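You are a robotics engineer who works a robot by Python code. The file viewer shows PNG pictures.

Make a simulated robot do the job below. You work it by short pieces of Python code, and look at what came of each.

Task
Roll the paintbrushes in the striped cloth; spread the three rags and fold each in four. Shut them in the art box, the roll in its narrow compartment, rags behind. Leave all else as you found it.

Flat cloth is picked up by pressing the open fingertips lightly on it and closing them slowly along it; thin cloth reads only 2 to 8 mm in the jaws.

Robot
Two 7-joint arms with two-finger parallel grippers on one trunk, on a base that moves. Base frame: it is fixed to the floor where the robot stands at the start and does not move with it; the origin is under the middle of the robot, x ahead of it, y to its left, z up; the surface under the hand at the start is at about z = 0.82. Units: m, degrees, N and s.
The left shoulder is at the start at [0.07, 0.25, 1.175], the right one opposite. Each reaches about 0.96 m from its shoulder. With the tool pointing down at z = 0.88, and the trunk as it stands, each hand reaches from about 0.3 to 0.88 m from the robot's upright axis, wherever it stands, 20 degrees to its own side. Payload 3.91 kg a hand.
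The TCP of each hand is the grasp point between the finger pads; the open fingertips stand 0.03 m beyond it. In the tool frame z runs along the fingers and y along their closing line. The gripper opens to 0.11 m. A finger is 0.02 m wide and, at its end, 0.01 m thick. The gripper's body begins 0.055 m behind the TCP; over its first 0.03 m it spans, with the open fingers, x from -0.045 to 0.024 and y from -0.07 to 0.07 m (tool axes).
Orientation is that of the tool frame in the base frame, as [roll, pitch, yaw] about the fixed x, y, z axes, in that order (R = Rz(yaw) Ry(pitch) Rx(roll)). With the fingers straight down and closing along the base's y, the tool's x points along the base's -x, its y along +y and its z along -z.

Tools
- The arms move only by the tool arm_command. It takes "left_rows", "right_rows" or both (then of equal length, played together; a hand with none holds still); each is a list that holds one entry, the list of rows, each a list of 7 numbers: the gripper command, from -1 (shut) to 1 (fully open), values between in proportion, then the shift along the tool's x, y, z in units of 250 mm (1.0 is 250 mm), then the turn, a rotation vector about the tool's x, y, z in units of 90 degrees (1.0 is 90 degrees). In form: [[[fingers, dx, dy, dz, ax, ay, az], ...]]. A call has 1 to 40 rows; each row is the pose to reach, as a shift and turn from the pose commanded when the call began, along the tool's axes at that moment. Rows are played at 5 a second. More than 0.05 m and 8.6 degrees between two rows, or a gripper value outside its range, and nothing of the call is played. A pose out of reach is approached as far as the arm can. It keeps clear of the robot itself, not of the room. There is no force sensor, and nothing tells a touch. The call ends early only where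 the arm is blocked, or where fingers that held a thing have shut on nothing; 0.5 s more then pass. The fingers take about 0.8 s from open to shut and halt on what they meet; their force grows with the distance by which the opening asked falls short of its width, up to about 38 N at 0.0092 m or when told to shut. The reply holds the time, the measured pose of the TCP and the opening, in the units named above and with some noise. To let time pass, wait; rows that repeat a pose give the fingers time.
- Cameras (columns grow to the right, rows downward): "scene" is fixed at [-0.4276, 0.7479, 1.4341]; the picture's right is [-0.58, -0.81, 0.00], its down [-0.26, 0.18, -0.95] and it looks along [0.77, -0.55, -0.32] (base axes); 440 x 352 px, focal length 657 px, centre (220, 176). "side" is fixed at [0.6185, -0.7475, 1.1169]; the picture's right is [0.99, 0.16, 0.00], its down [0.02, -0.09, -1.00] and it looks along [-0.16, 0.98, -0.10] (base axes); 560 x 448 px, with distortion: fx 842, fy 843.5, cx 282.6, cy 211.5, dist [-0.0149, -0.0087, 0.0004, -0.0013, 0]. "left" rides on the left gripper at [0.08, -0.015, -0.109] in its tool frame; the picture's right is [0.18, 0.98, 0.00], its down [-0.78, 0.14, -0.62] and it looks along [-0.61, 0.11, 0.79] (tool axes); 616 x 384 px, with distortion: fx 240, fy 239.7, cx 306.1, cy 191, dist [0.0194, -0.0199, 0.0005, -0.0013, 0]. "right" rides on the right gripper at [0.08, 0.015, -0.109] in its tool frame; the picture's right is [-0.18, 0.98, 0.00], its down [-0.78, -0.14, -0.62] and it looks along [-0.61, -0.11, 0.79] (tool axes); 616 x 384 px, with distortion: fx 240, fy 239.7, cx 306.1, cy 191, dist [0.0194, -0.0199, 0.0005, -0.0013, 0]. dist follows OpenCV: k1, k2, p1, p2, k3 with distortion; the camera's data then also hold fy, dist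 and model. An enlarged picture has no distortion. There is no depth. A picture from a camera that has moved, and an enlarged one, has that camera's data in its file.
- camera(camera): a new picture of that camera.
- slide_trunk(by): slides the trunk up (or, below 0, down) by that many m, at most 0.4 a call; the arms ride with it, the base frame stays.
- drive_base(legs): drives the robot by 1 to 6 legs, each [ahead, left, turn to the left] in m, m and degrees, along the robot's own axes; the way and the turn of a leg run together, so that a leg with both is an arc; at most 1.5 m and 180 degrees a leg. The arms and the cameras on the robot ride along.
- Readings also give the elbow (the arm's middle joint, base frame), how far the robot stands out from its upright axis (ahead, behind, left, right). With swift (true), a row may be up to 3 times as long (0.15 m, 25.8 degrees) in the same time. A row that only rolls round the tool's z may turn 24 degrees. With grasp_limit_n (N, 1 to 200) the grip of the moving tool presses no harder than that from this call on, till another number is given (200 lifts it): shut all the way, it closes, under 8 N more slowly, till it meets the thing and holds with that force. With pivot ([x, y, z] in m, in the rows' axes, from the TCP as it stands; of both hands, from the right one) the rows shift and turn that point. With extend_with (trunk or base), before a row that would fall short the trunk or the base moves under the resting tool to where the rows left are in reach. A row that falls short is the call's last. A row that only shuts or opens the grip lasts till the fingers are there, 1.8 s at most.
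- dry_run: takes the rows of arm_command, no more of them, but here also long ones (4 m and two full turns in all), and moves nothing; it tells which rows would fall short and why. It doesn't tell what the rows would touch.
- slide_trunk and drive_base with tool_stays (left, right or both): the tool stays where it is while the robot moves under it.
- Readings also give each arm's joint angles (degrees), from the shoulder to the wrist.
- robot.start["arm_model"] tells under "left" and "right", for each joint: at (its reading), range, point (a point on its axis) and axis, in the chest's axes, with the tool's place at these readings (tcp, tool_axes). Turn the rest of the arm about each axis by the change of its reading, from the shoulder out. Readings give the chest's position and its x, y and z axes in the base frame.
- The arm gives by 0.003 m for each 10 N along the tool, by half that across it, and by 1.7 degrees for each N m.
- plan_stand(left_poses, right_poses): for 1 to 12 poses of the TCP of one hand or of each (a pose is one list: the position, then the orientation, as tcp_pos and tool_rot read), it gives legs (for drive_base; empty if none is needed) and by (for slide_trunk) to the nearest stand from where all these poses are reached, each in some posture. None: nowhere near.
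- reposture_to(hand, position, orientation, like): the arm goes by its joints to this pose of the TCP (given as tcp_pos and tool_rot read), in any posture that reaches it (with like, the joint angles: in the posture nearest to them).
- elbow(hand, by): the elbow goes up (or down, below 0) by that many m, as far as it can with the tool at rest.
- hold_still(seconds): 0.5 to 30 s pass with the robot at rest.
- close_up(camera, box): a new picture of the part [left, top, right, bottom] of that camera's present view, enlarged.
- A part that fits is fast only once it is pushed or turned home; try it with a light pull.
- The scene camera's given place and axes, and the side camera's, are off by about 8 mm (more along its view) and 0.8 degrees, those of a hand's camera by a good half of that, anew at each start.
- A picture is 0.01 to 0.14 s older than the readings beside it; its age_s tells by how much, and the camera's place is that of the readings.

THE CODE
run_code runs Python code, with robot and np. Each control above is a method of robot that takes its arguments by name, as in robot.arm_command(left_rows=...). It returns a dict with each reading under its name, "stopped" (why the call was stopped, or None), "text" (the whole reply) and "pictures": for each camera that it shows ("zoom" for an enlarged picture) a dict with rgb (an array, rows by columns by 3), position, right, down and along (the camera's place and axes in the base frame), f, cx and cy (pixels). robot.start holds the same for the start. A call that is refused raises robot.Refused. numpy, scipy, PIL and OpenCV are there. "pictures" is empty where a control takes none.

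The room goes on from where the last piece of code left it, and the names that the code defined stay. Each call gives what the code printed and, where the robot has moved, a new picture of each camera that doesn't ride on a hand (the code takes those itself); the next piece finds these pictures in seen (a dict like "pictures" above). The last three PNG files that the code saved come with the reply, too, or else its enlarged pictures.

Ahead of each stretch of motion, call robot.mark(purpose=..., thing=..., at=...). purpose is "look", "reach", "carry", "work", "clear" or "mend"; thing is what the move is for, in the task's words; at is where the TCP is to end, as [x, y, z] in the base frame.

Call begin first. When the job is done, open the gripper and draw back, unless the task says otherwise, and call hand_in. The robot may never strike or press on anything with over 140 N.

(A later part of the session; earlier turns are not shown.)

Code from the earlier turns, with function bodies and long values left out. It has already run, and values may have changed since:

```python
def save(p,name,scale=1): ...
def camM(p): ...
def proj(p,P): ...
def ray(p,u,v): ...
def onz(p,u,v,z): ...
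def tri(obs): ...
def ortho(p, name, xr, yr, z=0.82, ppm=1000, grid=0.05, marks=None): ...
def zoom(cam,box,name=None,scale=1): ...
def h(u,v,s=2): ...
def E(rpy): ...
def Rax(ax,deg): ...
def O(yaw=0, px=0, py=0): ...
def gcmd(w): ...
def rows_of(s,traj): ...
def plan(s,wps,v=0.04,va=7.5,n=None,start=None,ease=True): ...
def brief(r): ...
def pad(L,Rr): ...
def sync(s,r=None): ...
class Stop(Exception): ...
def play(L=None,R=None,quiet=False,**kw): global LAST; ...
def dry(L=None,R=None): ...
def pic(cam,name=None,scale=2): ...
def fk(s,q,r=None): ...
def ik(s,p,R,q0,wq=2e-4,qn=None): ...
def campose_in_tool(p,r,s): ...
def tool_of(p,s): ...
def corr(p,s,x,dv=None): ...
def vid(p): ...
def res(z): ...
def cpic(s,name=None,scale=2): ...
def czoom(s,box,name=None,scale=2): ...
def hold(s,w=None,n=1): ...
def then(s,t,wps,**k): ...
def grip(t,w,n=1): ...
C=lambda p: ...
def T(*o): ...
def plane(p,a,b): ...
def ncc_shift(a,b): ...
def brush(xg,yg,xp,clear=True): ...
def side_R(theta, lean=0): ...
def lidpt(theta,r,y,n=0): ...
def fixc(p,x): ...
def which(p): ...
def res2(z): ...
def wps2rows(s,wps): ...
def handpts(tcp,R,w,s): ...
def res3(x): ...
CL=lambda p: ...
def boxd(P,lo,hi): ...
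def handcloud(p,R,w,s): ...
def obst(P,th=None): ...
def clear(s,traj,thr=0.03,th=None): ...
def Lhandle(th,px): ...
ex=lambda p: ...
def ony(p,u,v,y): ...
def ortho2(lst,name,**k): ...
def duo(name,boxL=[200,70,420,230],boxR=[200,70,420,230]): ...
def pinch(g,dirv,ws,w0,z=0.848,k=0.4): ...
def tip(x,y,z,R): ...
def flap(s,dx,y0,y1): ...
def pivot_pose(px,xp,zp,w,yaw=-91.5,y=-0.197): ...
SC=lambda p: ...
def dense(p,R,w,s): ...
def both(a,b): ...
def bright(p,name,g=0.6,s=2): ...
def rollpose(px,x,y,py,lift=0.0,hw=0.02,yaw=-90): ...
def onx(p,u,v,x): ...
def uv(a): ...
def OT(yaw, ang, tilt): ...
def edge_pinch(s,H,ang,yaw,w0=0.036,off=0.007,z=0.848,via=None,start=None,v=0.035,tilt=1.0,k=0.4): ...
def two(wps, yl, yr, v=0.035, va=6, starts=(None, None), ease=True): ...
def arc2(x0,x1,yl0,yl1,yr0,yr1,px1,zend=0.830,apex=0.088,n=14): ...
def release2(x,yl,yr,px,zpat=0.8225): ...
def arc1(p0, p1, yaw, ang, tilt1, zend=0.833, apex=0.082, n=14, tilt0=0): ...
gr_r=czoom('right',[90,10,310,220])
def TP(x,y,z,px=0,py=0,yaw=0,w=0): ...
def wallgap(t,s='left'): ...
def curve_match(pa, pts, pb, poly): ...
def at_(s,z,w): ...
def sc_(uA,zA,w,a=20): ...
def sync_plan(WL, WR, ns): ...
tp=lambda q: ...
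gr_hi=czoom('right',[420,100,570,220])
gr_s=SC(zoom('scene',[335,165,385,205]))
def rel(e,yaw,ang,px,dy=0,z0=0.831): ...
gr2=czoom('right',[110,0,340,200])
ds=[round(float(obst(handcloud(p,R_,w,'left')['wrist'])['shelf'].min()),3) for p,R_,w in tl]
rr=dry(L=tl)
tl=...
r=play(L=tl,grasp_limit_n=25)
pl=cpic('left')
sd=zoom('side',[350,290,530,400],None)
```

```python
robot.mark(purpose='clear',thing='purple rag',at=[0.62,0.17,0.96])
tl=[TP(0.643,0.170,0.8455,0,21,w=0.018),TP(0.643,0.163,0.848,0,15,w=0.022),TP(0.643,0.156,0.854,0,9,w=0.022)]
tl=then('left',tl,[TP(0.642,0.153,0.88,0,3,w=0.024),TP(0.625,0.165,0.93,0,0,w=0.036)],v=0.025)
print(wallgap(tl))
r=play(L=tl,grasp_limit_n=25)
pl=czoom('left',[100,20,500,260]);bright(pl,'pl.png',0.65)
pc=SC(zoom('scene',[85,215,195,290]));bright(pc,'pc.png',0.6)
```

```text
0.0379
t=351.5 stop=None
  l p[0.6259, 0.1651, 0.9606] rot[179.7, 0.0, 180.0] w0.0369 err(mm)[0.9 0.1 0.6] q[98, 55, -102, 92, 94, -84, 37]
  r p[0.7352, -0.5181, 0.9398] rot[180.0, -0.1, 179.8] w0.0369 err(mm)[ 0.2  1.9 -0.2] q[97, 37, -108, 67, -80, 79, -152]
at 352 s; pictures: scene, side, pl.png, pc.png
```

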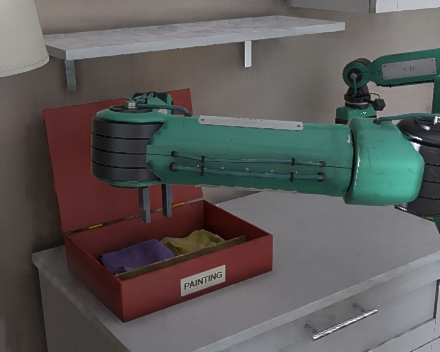

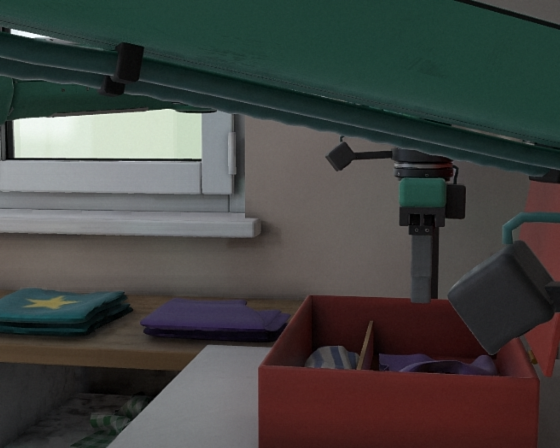

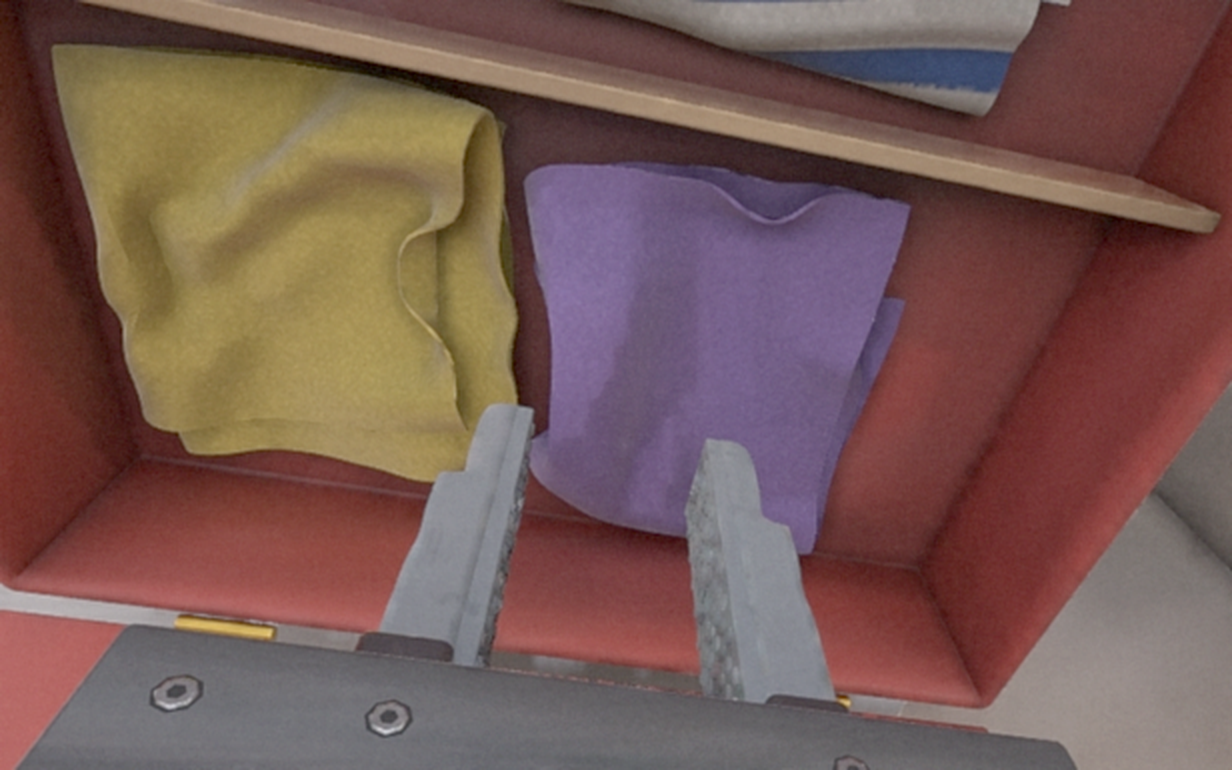

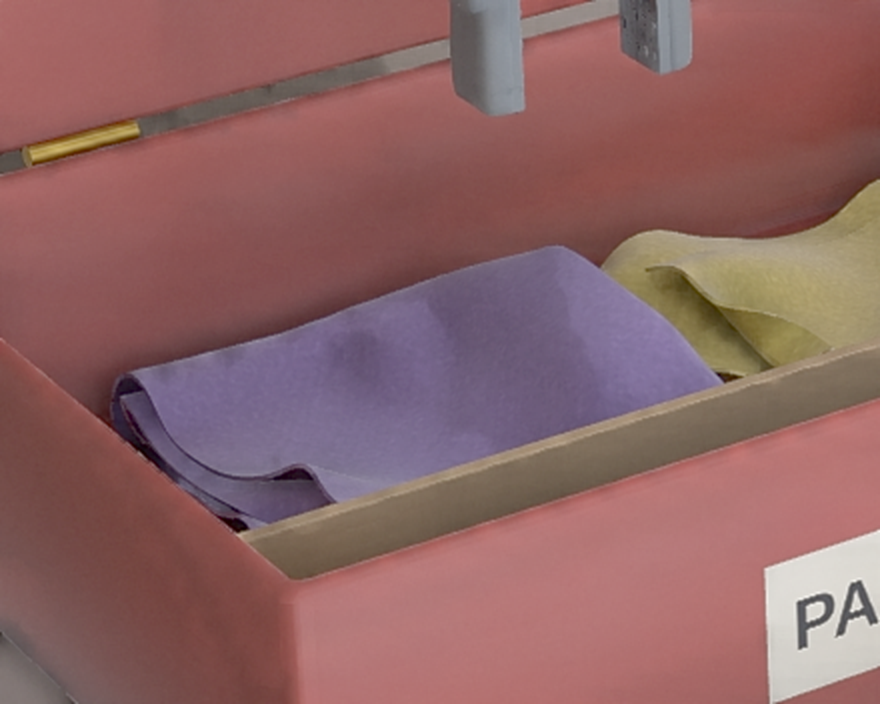

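```python
for nm,(u,v),z in [('bottom corner',(904,299),0.828),('top corner',(909,205),0.845),('tube corner',(527,175),0.845),('spine corner',(812,553),0.845),('spine/tube',(530,460),0.84)]:
    print(nm,onz(pl,*h(u,v),z).round(4))
print('rear corner',tri([(pl,*h(812,553)),(pc,*h(125,372))]))
z1=czoom('left',[280,50,420,210]);bright(z1,'z1.png',0.55)
sd=zoom('side',[370,335,510,385],None);bright(sd,'sd.png',0.55)
ortho(pl,'o.png',(0.55,0.74),(-0.03,0.32),0.838,3000,0.02);
print('B',tri([(gr2,*h(952,560)),(gr_hi,*h(928,146))]))
```

```text
bottom corner [0.6087 0.257  0.828 ]
top corner [0.5778 0.24   0.845 ]
tube corner [0.5901 0.1316 0.845 ]
spine corner [0.7062 0.2555 0.845 ]
spine/tube [0.6869 0.1412 0.84  ]
rear corner (array([0.70106285, 0.25204557, 0.84879254]), [0.002157055704828318, 0.0021570557048283456])
B (array([ 0.76897057, -0.5223408 ,  0.81849419]), [0.00053964784604305, 0.0005396478460430722])
at 352 s; pictures: z1.png, sd.png, o.png
```

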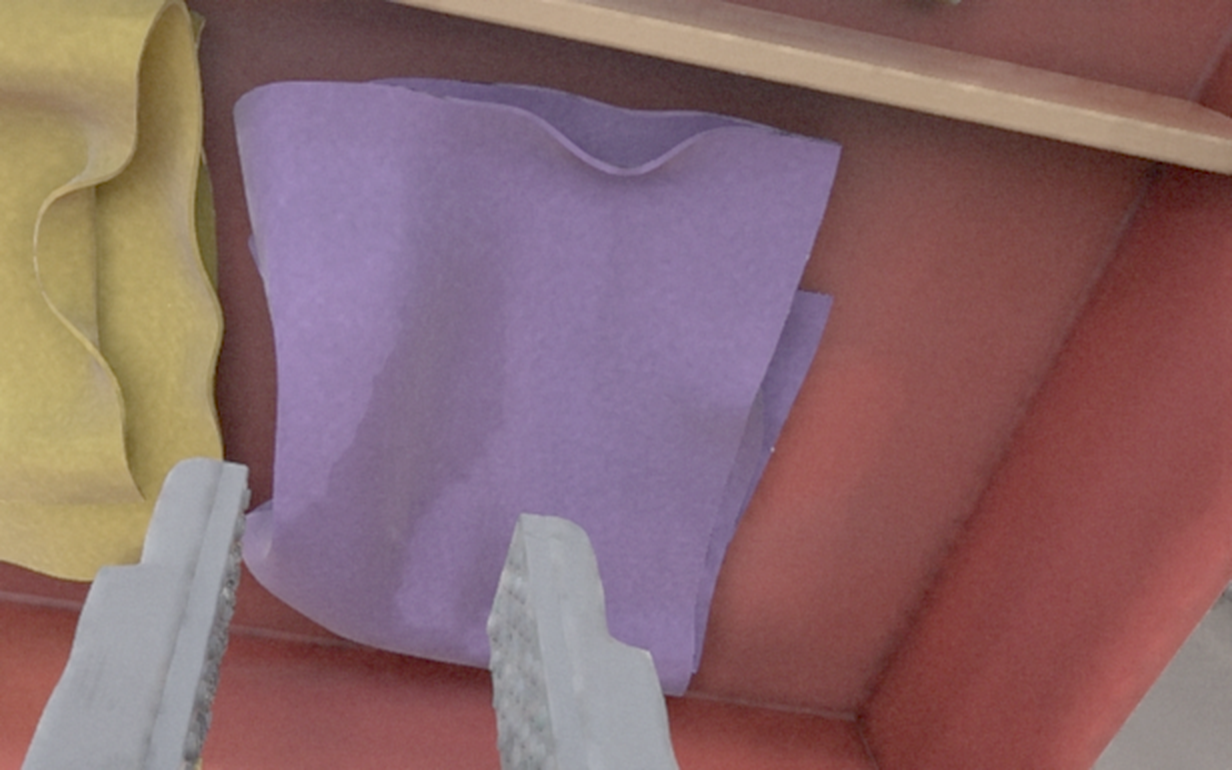

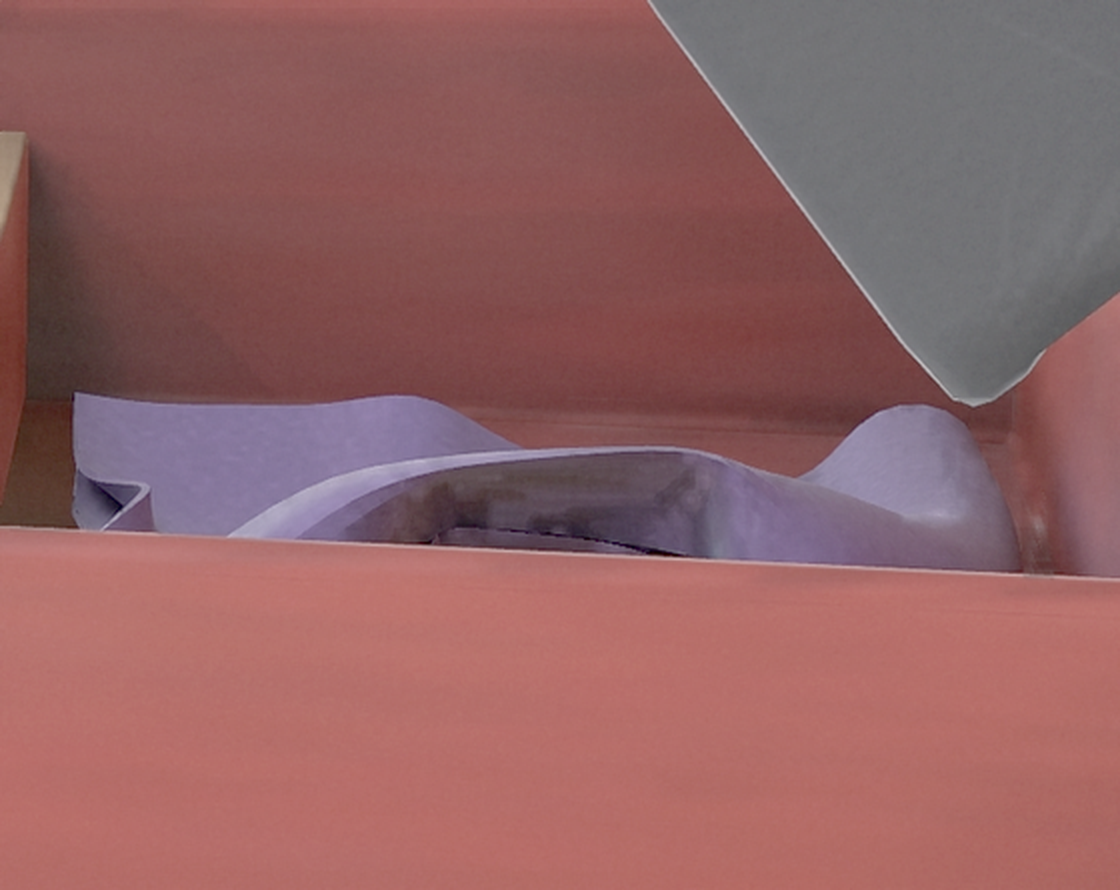

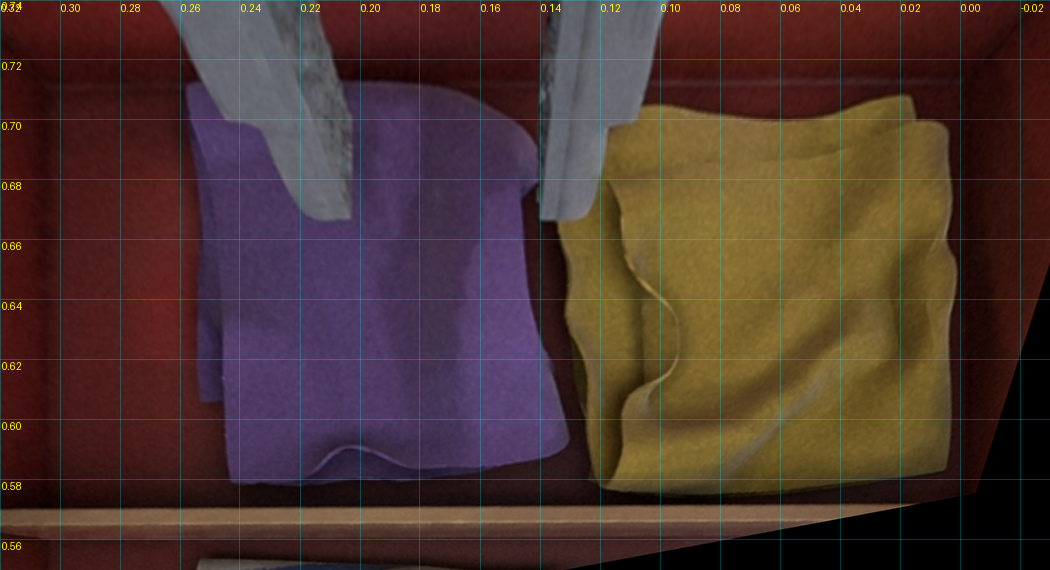

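```python
for q in [(952,560),(958,480),(962,400),(962,320),(915,238),(890,560),(830,562),(760,568),(700,578)]: print(q,onz(gr2,*h(*q),0.8205).round(4))
ortho2([(gr_r,(0.58,0.84),(-0.76,-0.48)),(gr_hi,(0.58,0.84),(-0.76,-0.48))],'o.png',z=0.825,ppm=2600,grid=0.05)
bright(gr_s,'gs.png',0.6)
```

```text
(952, 560) [ 0.7675 -0.5225  0.8205]
(958, 480) [ 0.7454 -0.5172  0.8205]
(962, 400) [ 0.7255 -0.513   0.8205]
(962, 320) [ 0.7075 -0.51    0.8205]
(915, 238) [ 0.6889 -0.5175  0.8205]
(890, 560) [ 0.7644 -0.5392  0.8205]
(830, 562) [ 0.762  -0.5554  0.8205]
(760, 568) [ 0.7602 -0.5747  0.8205]
(700, 578) [ 0.7601 -0.5919  0.8205]
at 352 s; pictures: o.png, gs.png
```

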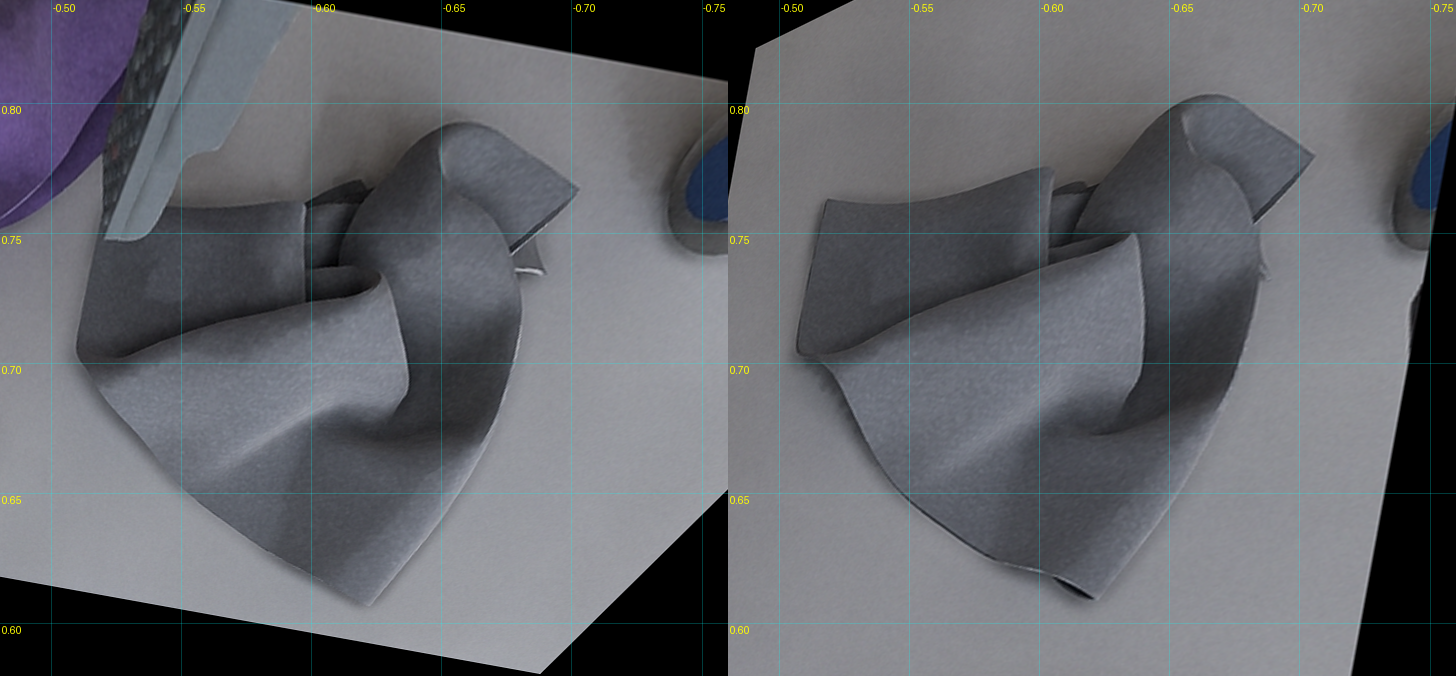

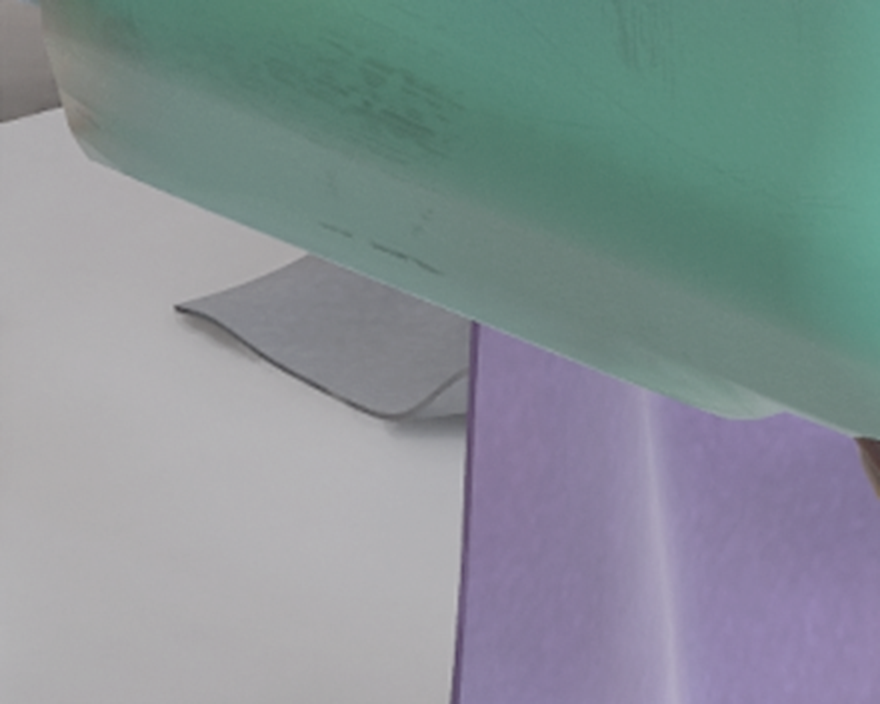

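```python
import inspect
pr=cpic('right','r.png')
ortho(pr,'o.png',(0.55,0.85),(-0.72,-0.42),z=0.822,ppm=3000,marks=[(0.753,-0.519),(0.7675,-0.5225)])
z=zoom('scene',[255,180,435,300],'s.png',2)
```

```text
at 352 s; pictures: r.png, o.png, s.png
```

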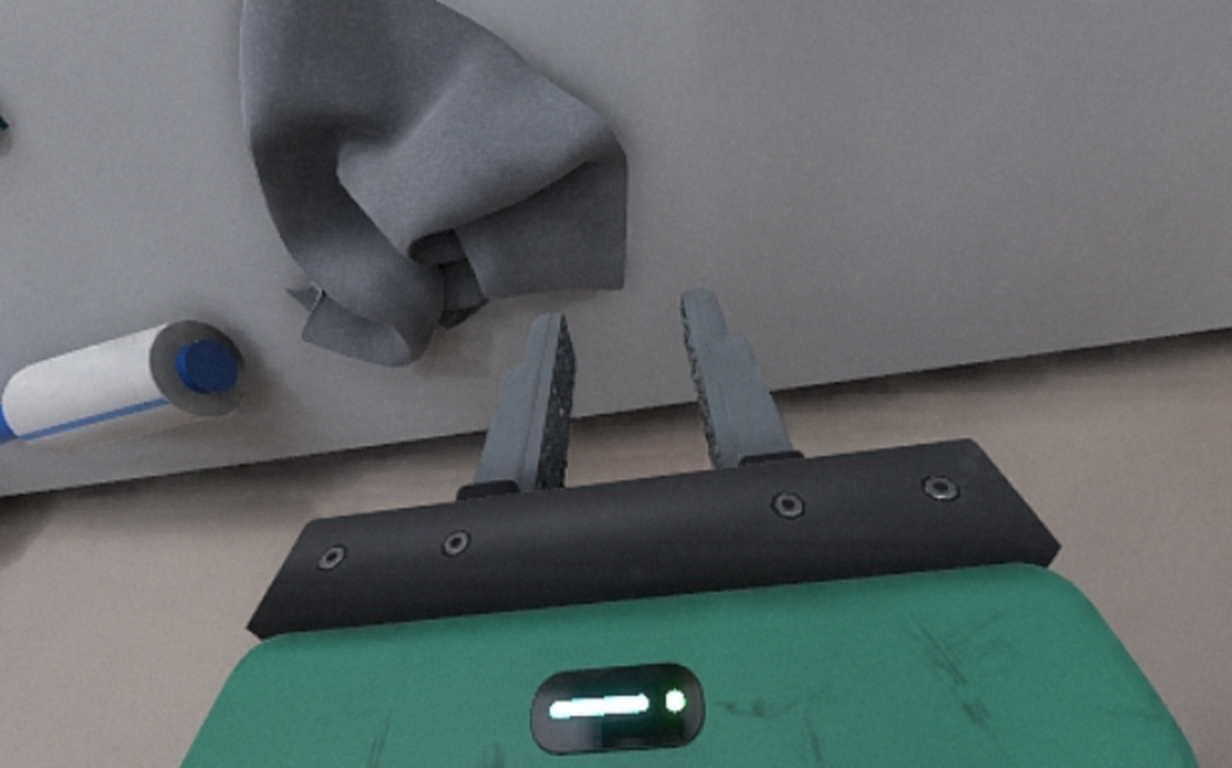

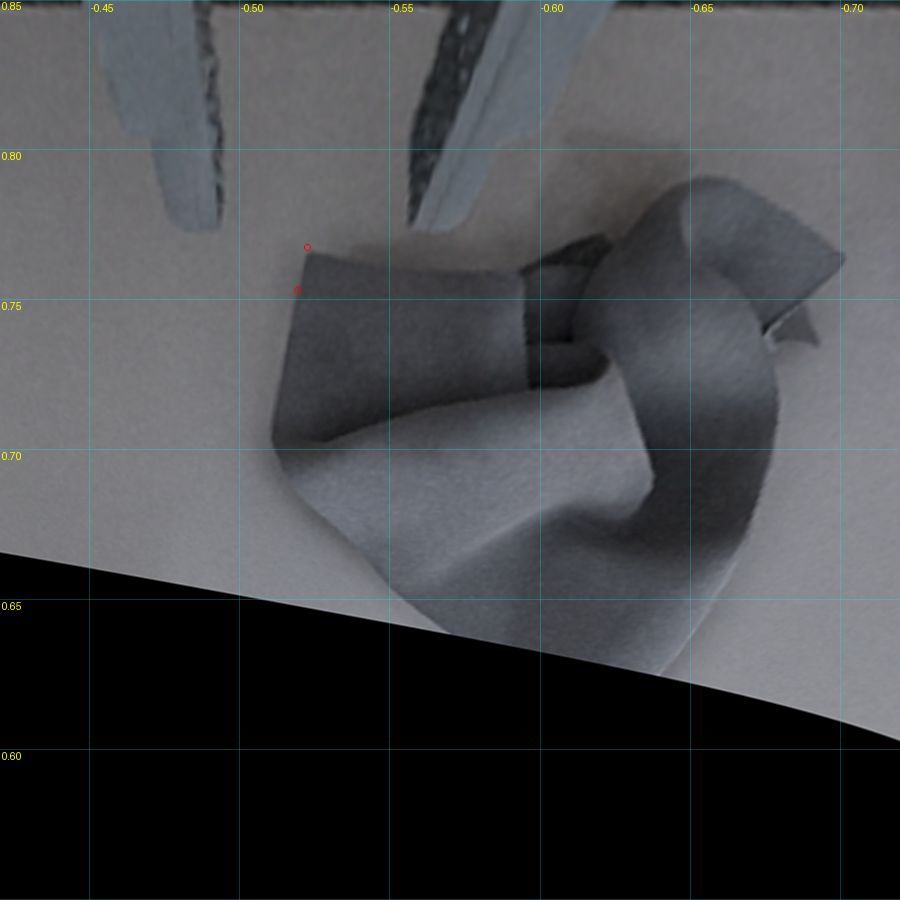

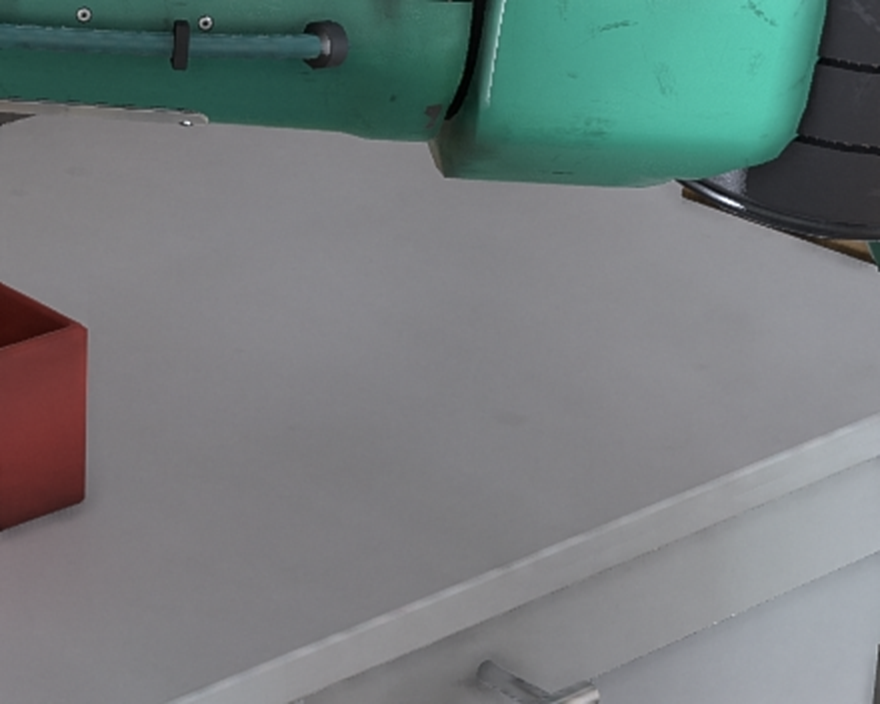

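```python
H=(0.7505,-0.5192)
t=edge_pinch('right',H,258,-12)
clear('right',t)
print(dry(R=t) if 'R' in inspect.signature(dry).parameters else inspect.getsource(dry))
robot.mark(purpose='reach',thing='grey rag',at=[float(v) for v in t[-1][0]])
r=play(R=t)
pr=cpic('right','r.png')
```

```text
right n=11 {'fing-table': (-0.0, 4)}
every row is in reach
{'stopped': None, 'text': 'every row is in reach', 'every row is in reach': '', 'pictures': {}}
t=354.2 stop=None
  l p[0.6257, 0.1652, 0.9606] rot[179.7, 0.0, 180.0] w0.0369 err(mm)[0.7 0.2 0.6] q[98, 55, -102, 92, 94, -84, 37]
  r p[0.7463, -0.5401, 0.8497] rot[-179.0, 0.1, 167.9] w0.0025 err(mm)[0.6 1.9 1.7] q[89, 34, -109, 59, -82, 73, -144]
at 354 s; pictures: scene, side, r.png
```

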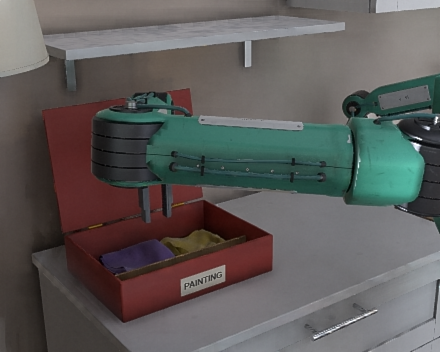

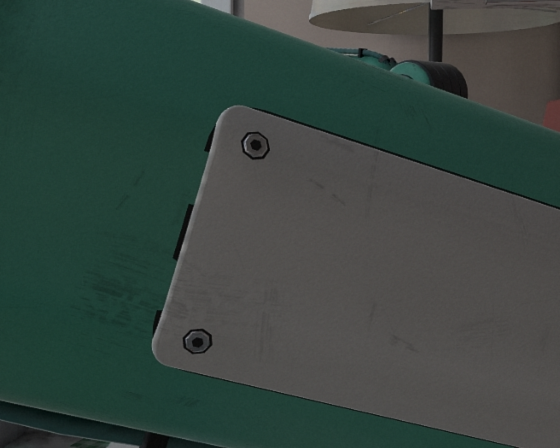

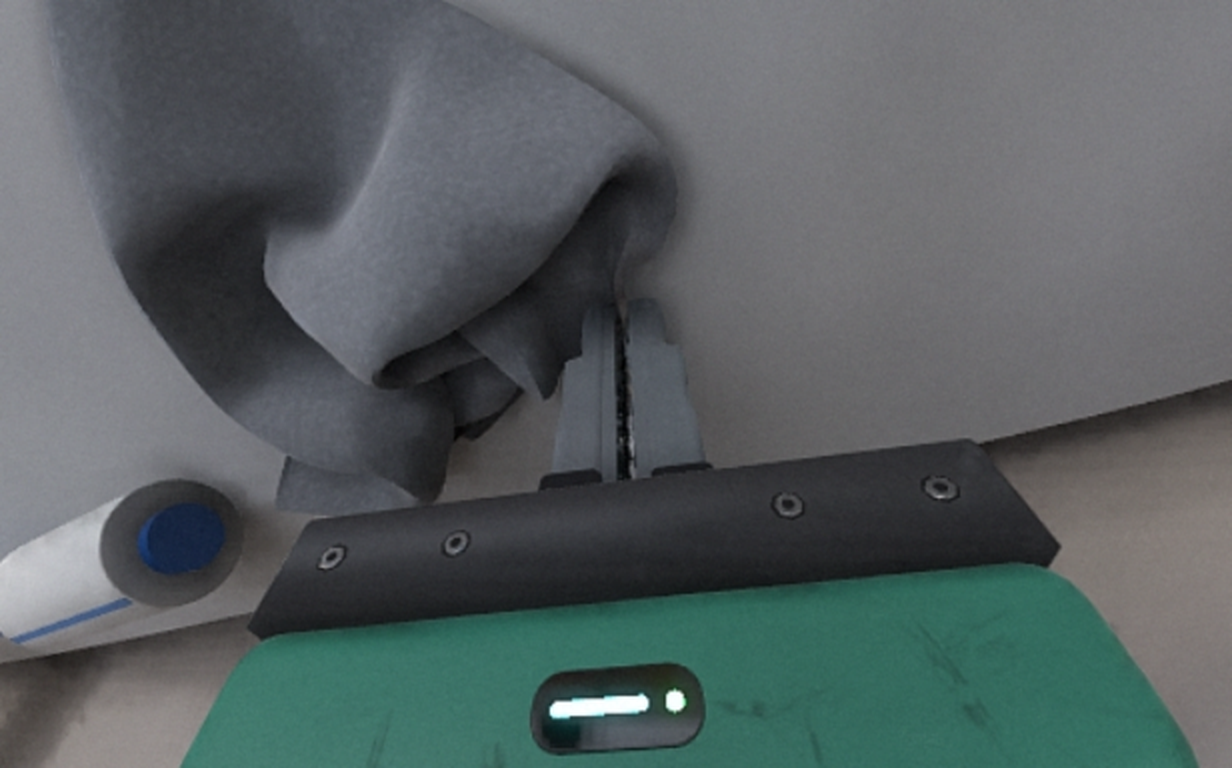

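```python
tR=plan('right',[TP(0.746,-0.525,0.838,0,0,-12),TP(0.742,-0.46,0.866,0,0,-14),TP(0.725,-0.36,0.875,0,0,-25),TP(0.69,-0.27,0.875,0,0,-45)],v=0.024,va=6)
n=len(tR)
tL=plan('left',[(np.array([0.585,0.11,0.985]),O(-25),0.036),(np.array([0.52,-0.04,1.0]),O(-90,0,-5),0.036)],n=max(n,15))
print(len(tR),len(tL))
if len(tL)>n: tR=plan('right',[TP(0.746,-0.525,0.838,0,0,-12),TP(0.742,-0.46,0.866,0,0,-14),TP(0.725,-0.36,0.875,0,0,-25),TP(0.69,-0.27,0.875,0,0,-45)],n=len(tL))
clear('right',tR); clear('left',tL); both(tL,tR)
print(dry(L=tL,R=tR)['text'])
```

```text
14 15
right n=15 {'fing-table': (0.01, 0)}
left n=15 {}
hands (0.113, 'body', 'cam', 14)
every row is in reach
every row is in reach
at 354 s; pictures: scene, side
```

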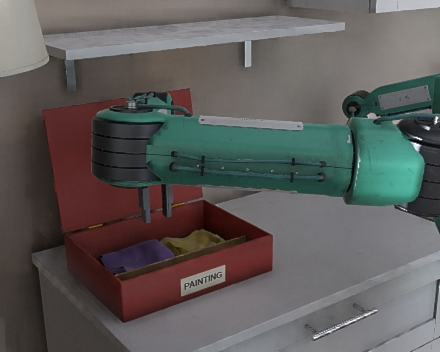

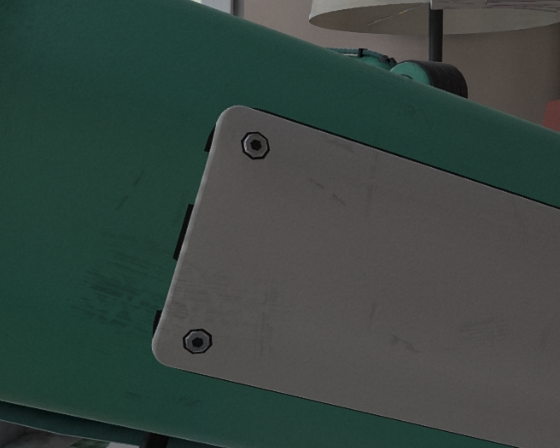

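```python
W=[TP(0.746,-0.525,0.838,0,0,-12),TP(0.742,-0.46,0.864,0,0,-8),TP(0.72,-0.36,0.872,0,0,3),TP(0.655,-0.265,0.872,0,0,18)]
tR=plan('right',W,n=15)
tL=plan('left',[(np.array([0.585,0.12,0.985]),O(-25),0.036),(np.array([0.50,0.0,1.0]),O(-90,0,-5),0.036)],n=15)
clear('right',tR);clear('left',tL);both(tL,tR)
d=dry(L=tL,R=tR)
if 'every row' in d['text']:
    robot.mark(purpose='carry',thing='grey rag',at=[float(v) for v in tR[-1][0]])
    r=play(L=tL,R=tR)
    pl=cpic('left','l.png');pr=cpic('right','r.png')
```

```text
right n=15 {'fing-table': (0.01, 0)}
left n=15 {}
hands (0.195, 'body', 'body', 14)
every row is in reach
t=358.4 stop=None
  l p[0.5009, -0.0001, 1.0003] rot[180.0, 4.8, 90.1] w0.0369 err(mm)[ 0.9 -0.1  0.3] q[99, 51, -96, 119, 97, -83, -23]
  r p[0.6557, -0.2648, 0.9015] rot[-180.0, 0.0, -162.0] w0.0025 err(mm)[ 0.7  0.2 -0.5] q[94, 19, -107, 80, -84, 75, -138]
at 358 s; pictures: scene, side, l.png, r.png
```

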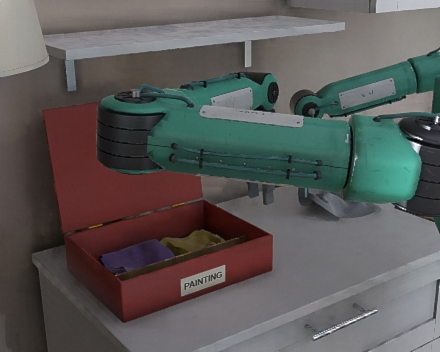

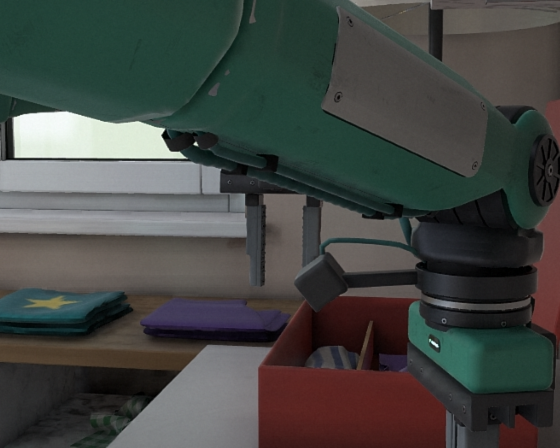

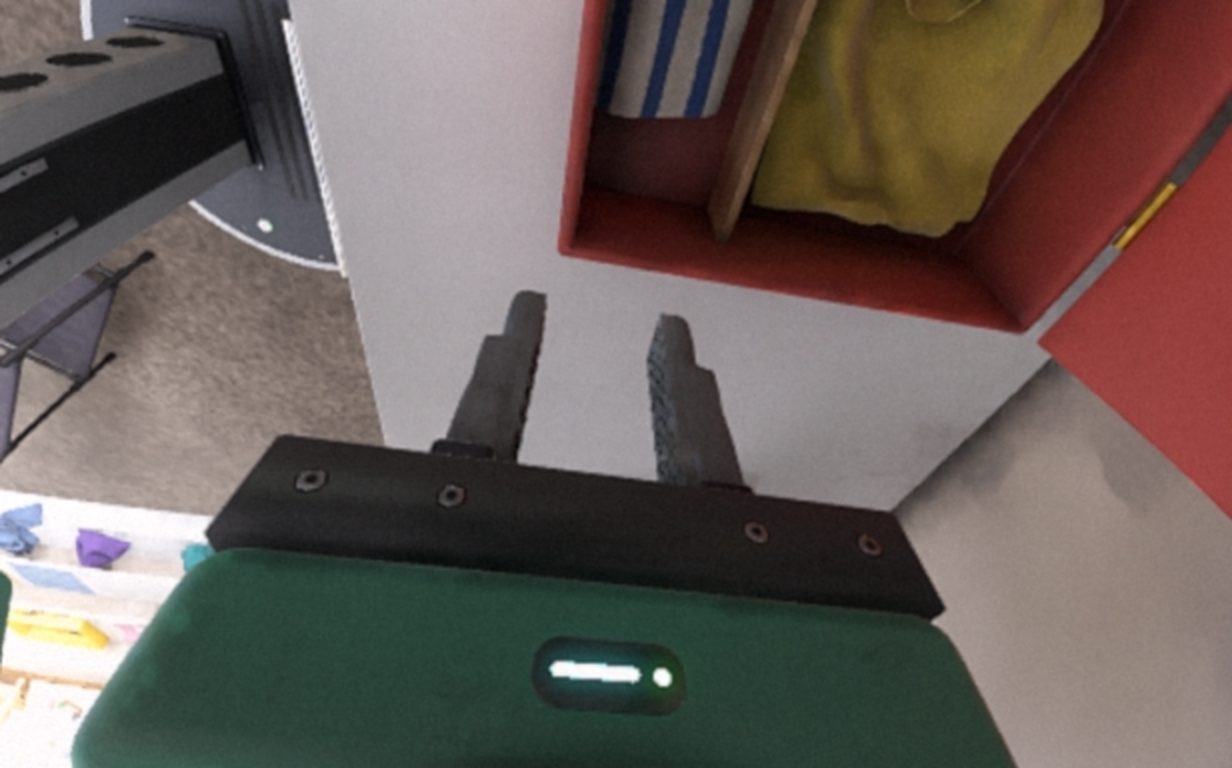

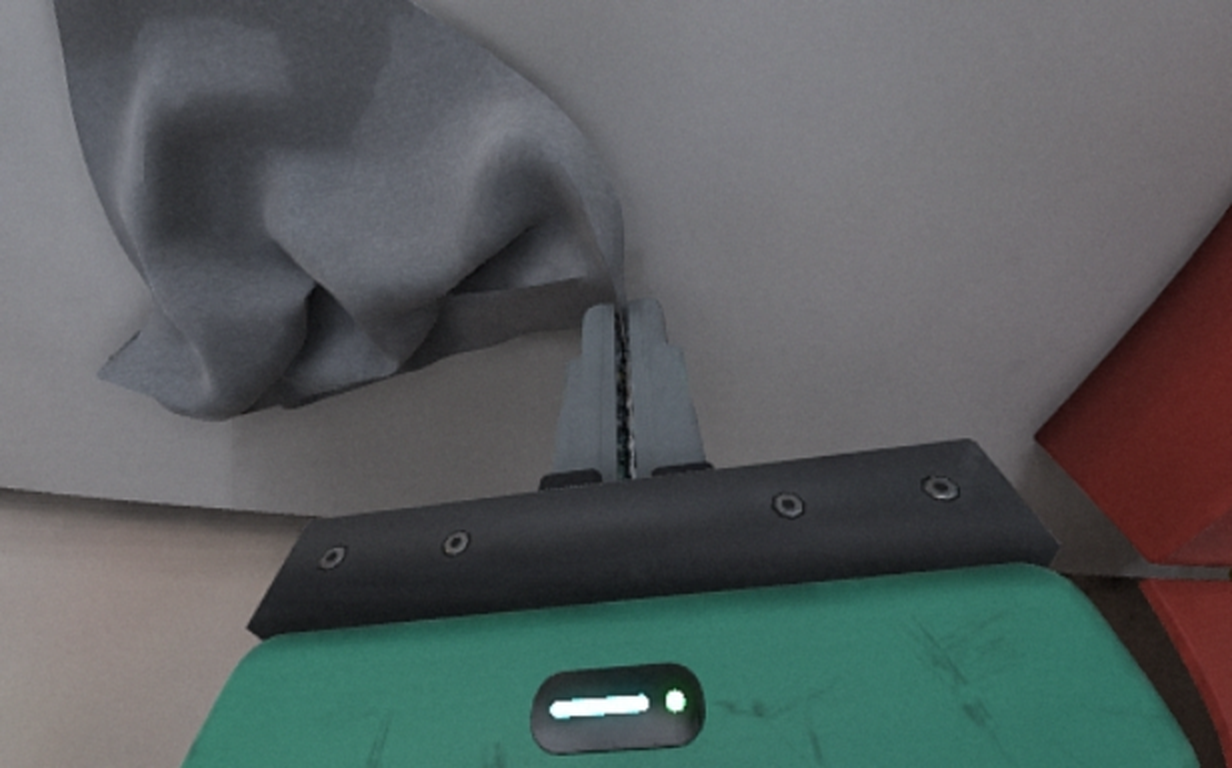

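```python
ortho(pr,'o.png',(0.50,0.85),(-0.56,-0.21),z=0.825,ppm=2500)
z=zoom('scene',[290,175,400,245],'s.png',2)
print(z['rgb'].shape)
```

```text
(352, 440, 3)
at 358 s; pictures: o.png, s.png
```

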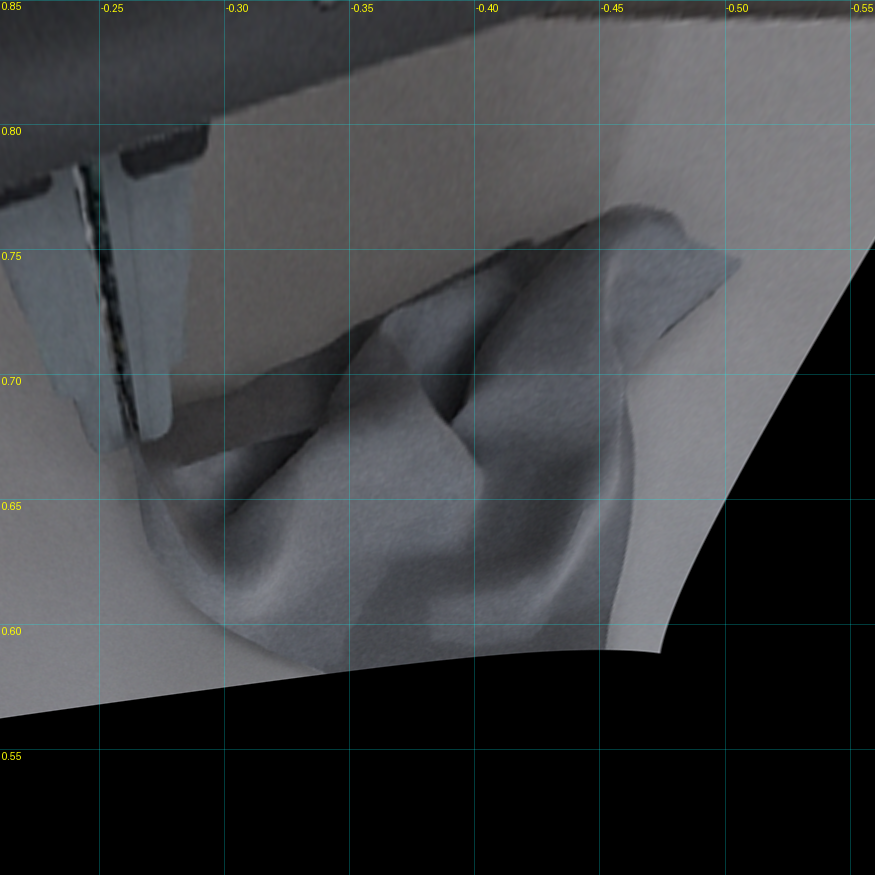

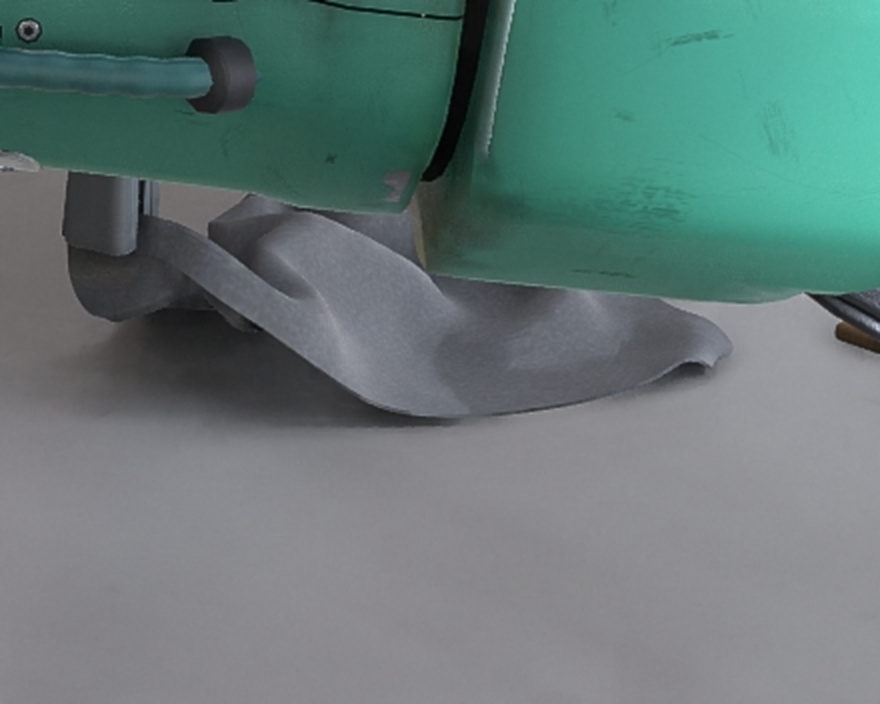

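```python
z=zoom('scene',[355,195,400,225],'s.png',2)
zs=SC(zoom('scene',[290,175,400,245]))
for uv_ in [(730,350),(712,368),(690,364),(450,417),(370,402)]:
    print(uv_,onz(zs,*h(*uv_),0.822).round(3),onz(zs,*h(*uv_),0.83).round(3))
```

```text
(730, 350) [ 0.566 -0.442  0.822] [ 0.553 -0.426  0.83 ]
(712, 368) [ 0.559 -0.426  0.822] [ 0.546 -0.411  0.83 ]
(690, 364) [ 0.566 -0.423  0.822] [ 0.553 -0.408  0.83 ]
(450, 417) [ 0.58  -0.334  0.822] [ 0.567 -0.32   0.83 ]
(370, 402) [ 0.603 -0.323  0.822] [ 0.589 -0.309  0.83 ]
at 358 s; pictures: s.png
```

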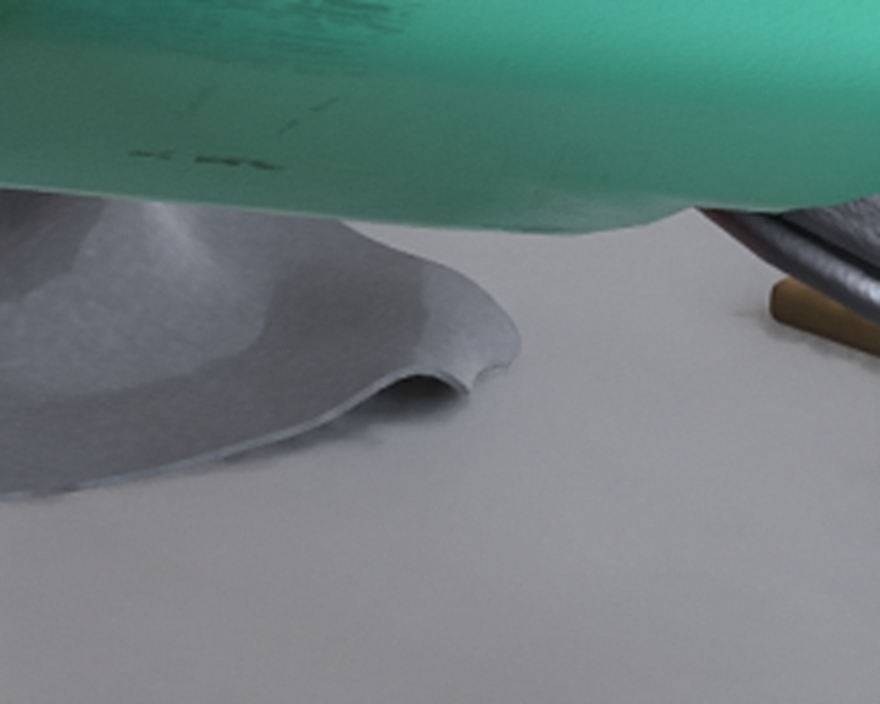

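```python
yaw=42;ang=yaw+90
e=(0.485,-0.172)
Rr=OT(yaw,ang,-18)
W=[TP(0.60,-0.228,0.866,0,0,27),(tip(0.535,-0.198,0.85,OT(37,127,-10)),OT(37,127,-10),0),(tip(e[0],e[1],0.831,Rr),Rr,0)]
tR=plan('right',W,v=0.024,va=6)
tr=rel(e,yaw,ang,18)
clear('right',tR+tr);both(hold('left'),tR+tr)
d=dry(R=tR+tr)
if 'every row' in d['text']:
    robot.mark(purpose='carry',thing='grey rag',at=[float(v) for v in tR[-1][0]])
    r=play(R=tR)
    pr=cpic('right','r.png');z=zoom('scene',[255,180,435,300],'s.png',2)
```

```text
right n=15 {'fing-table': (0.008, 13)}
hands (0.038, 'body', 'wrist', 10)
every row is in reach
t=360.9 stop=None
  l p[0.501, -0.0001, 1.0003] rot[180.0, 4.8, 90.1] w0.0369 err(mm)[ 1.  -0.1  0.3] q[99, 51, -96, 119, 97, -83, -23]
  r p[0.4791, -0.1654, 0.8597] rot[-162.0, -0.1, -138.1] w0.0025 err(mm)[ 0.3 -0.3  0.2] q[97, 3, -115, 104, -99, 80, -120]
at 361 s; pictures: scene, side, r.png, s.png
```

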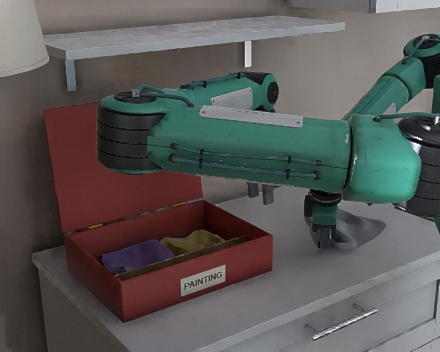

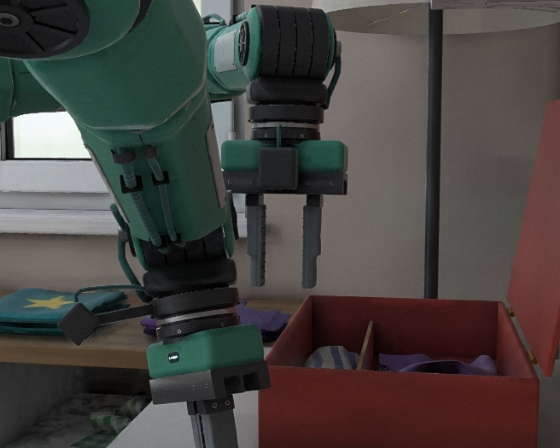

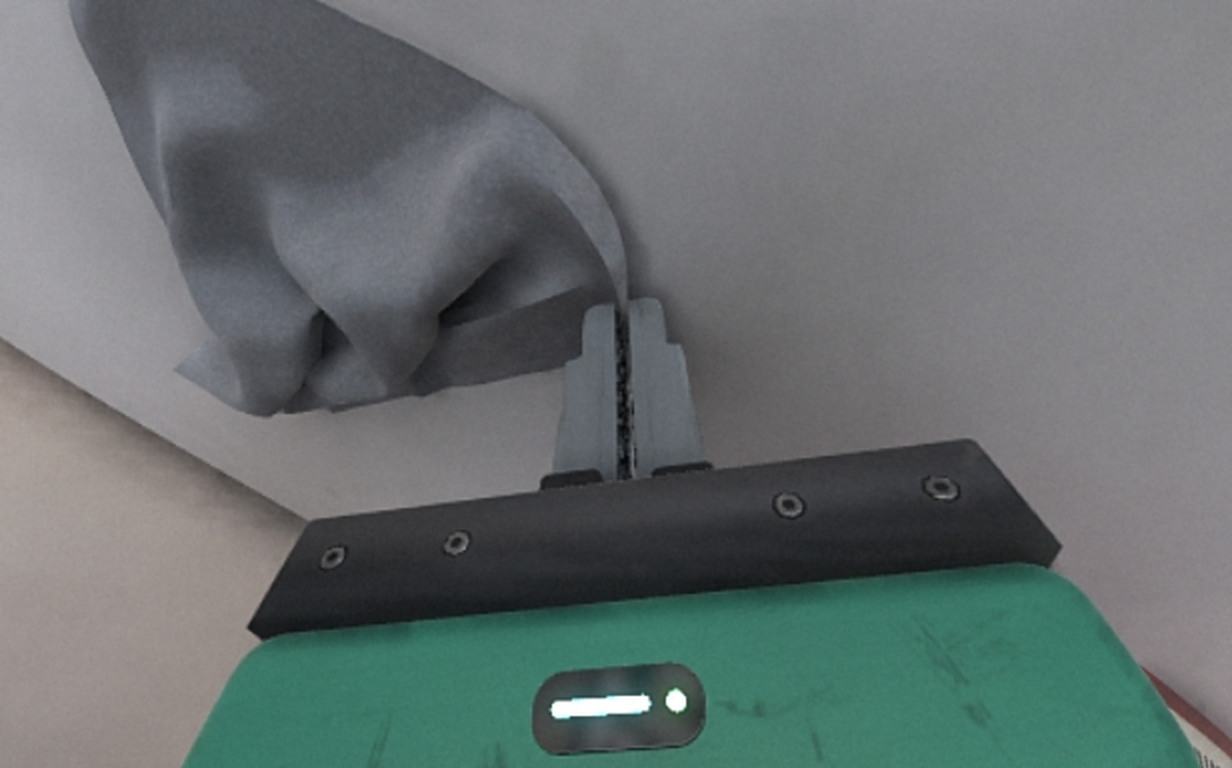

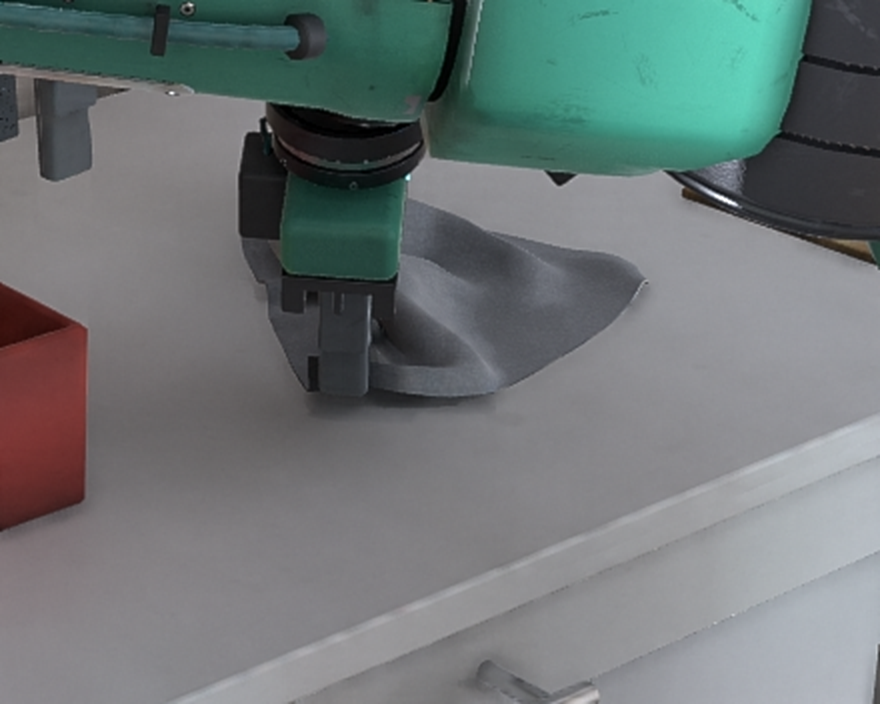

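```python
zs=SC(z)
for uv_ in [(648,283),(580,345),(497,392),(440,396)]:
    print(uv_,onz(zs,*h(*uv_),0.821).round(3),onz(zs,*h(*uv_),0.83).round(3))
ortho(pr,'o.png',(0.40,0.75),(-0.46,-0.11),z=0.823,ppm=2500)
z2=zoom('scene',[360,210,400,242],'s.png',2)
```

```text
(648, 283) [ 0.491 -0.379  0.821] [ 0.478 -0.362  0.83 ]
(580, 345) [ 0.462 -0.299  0.821] [ 0.449 -0.284  0.83 ]
(497, 392) [ 0.45  -0.232  0.821] [ 0.437 -0.218  0.83 ]
(440, 396) [ 0.462 -0.209  0.821] [ 0.449 -0.195  0.83 ]
at 361 s; pictures: o.png, s.png
```

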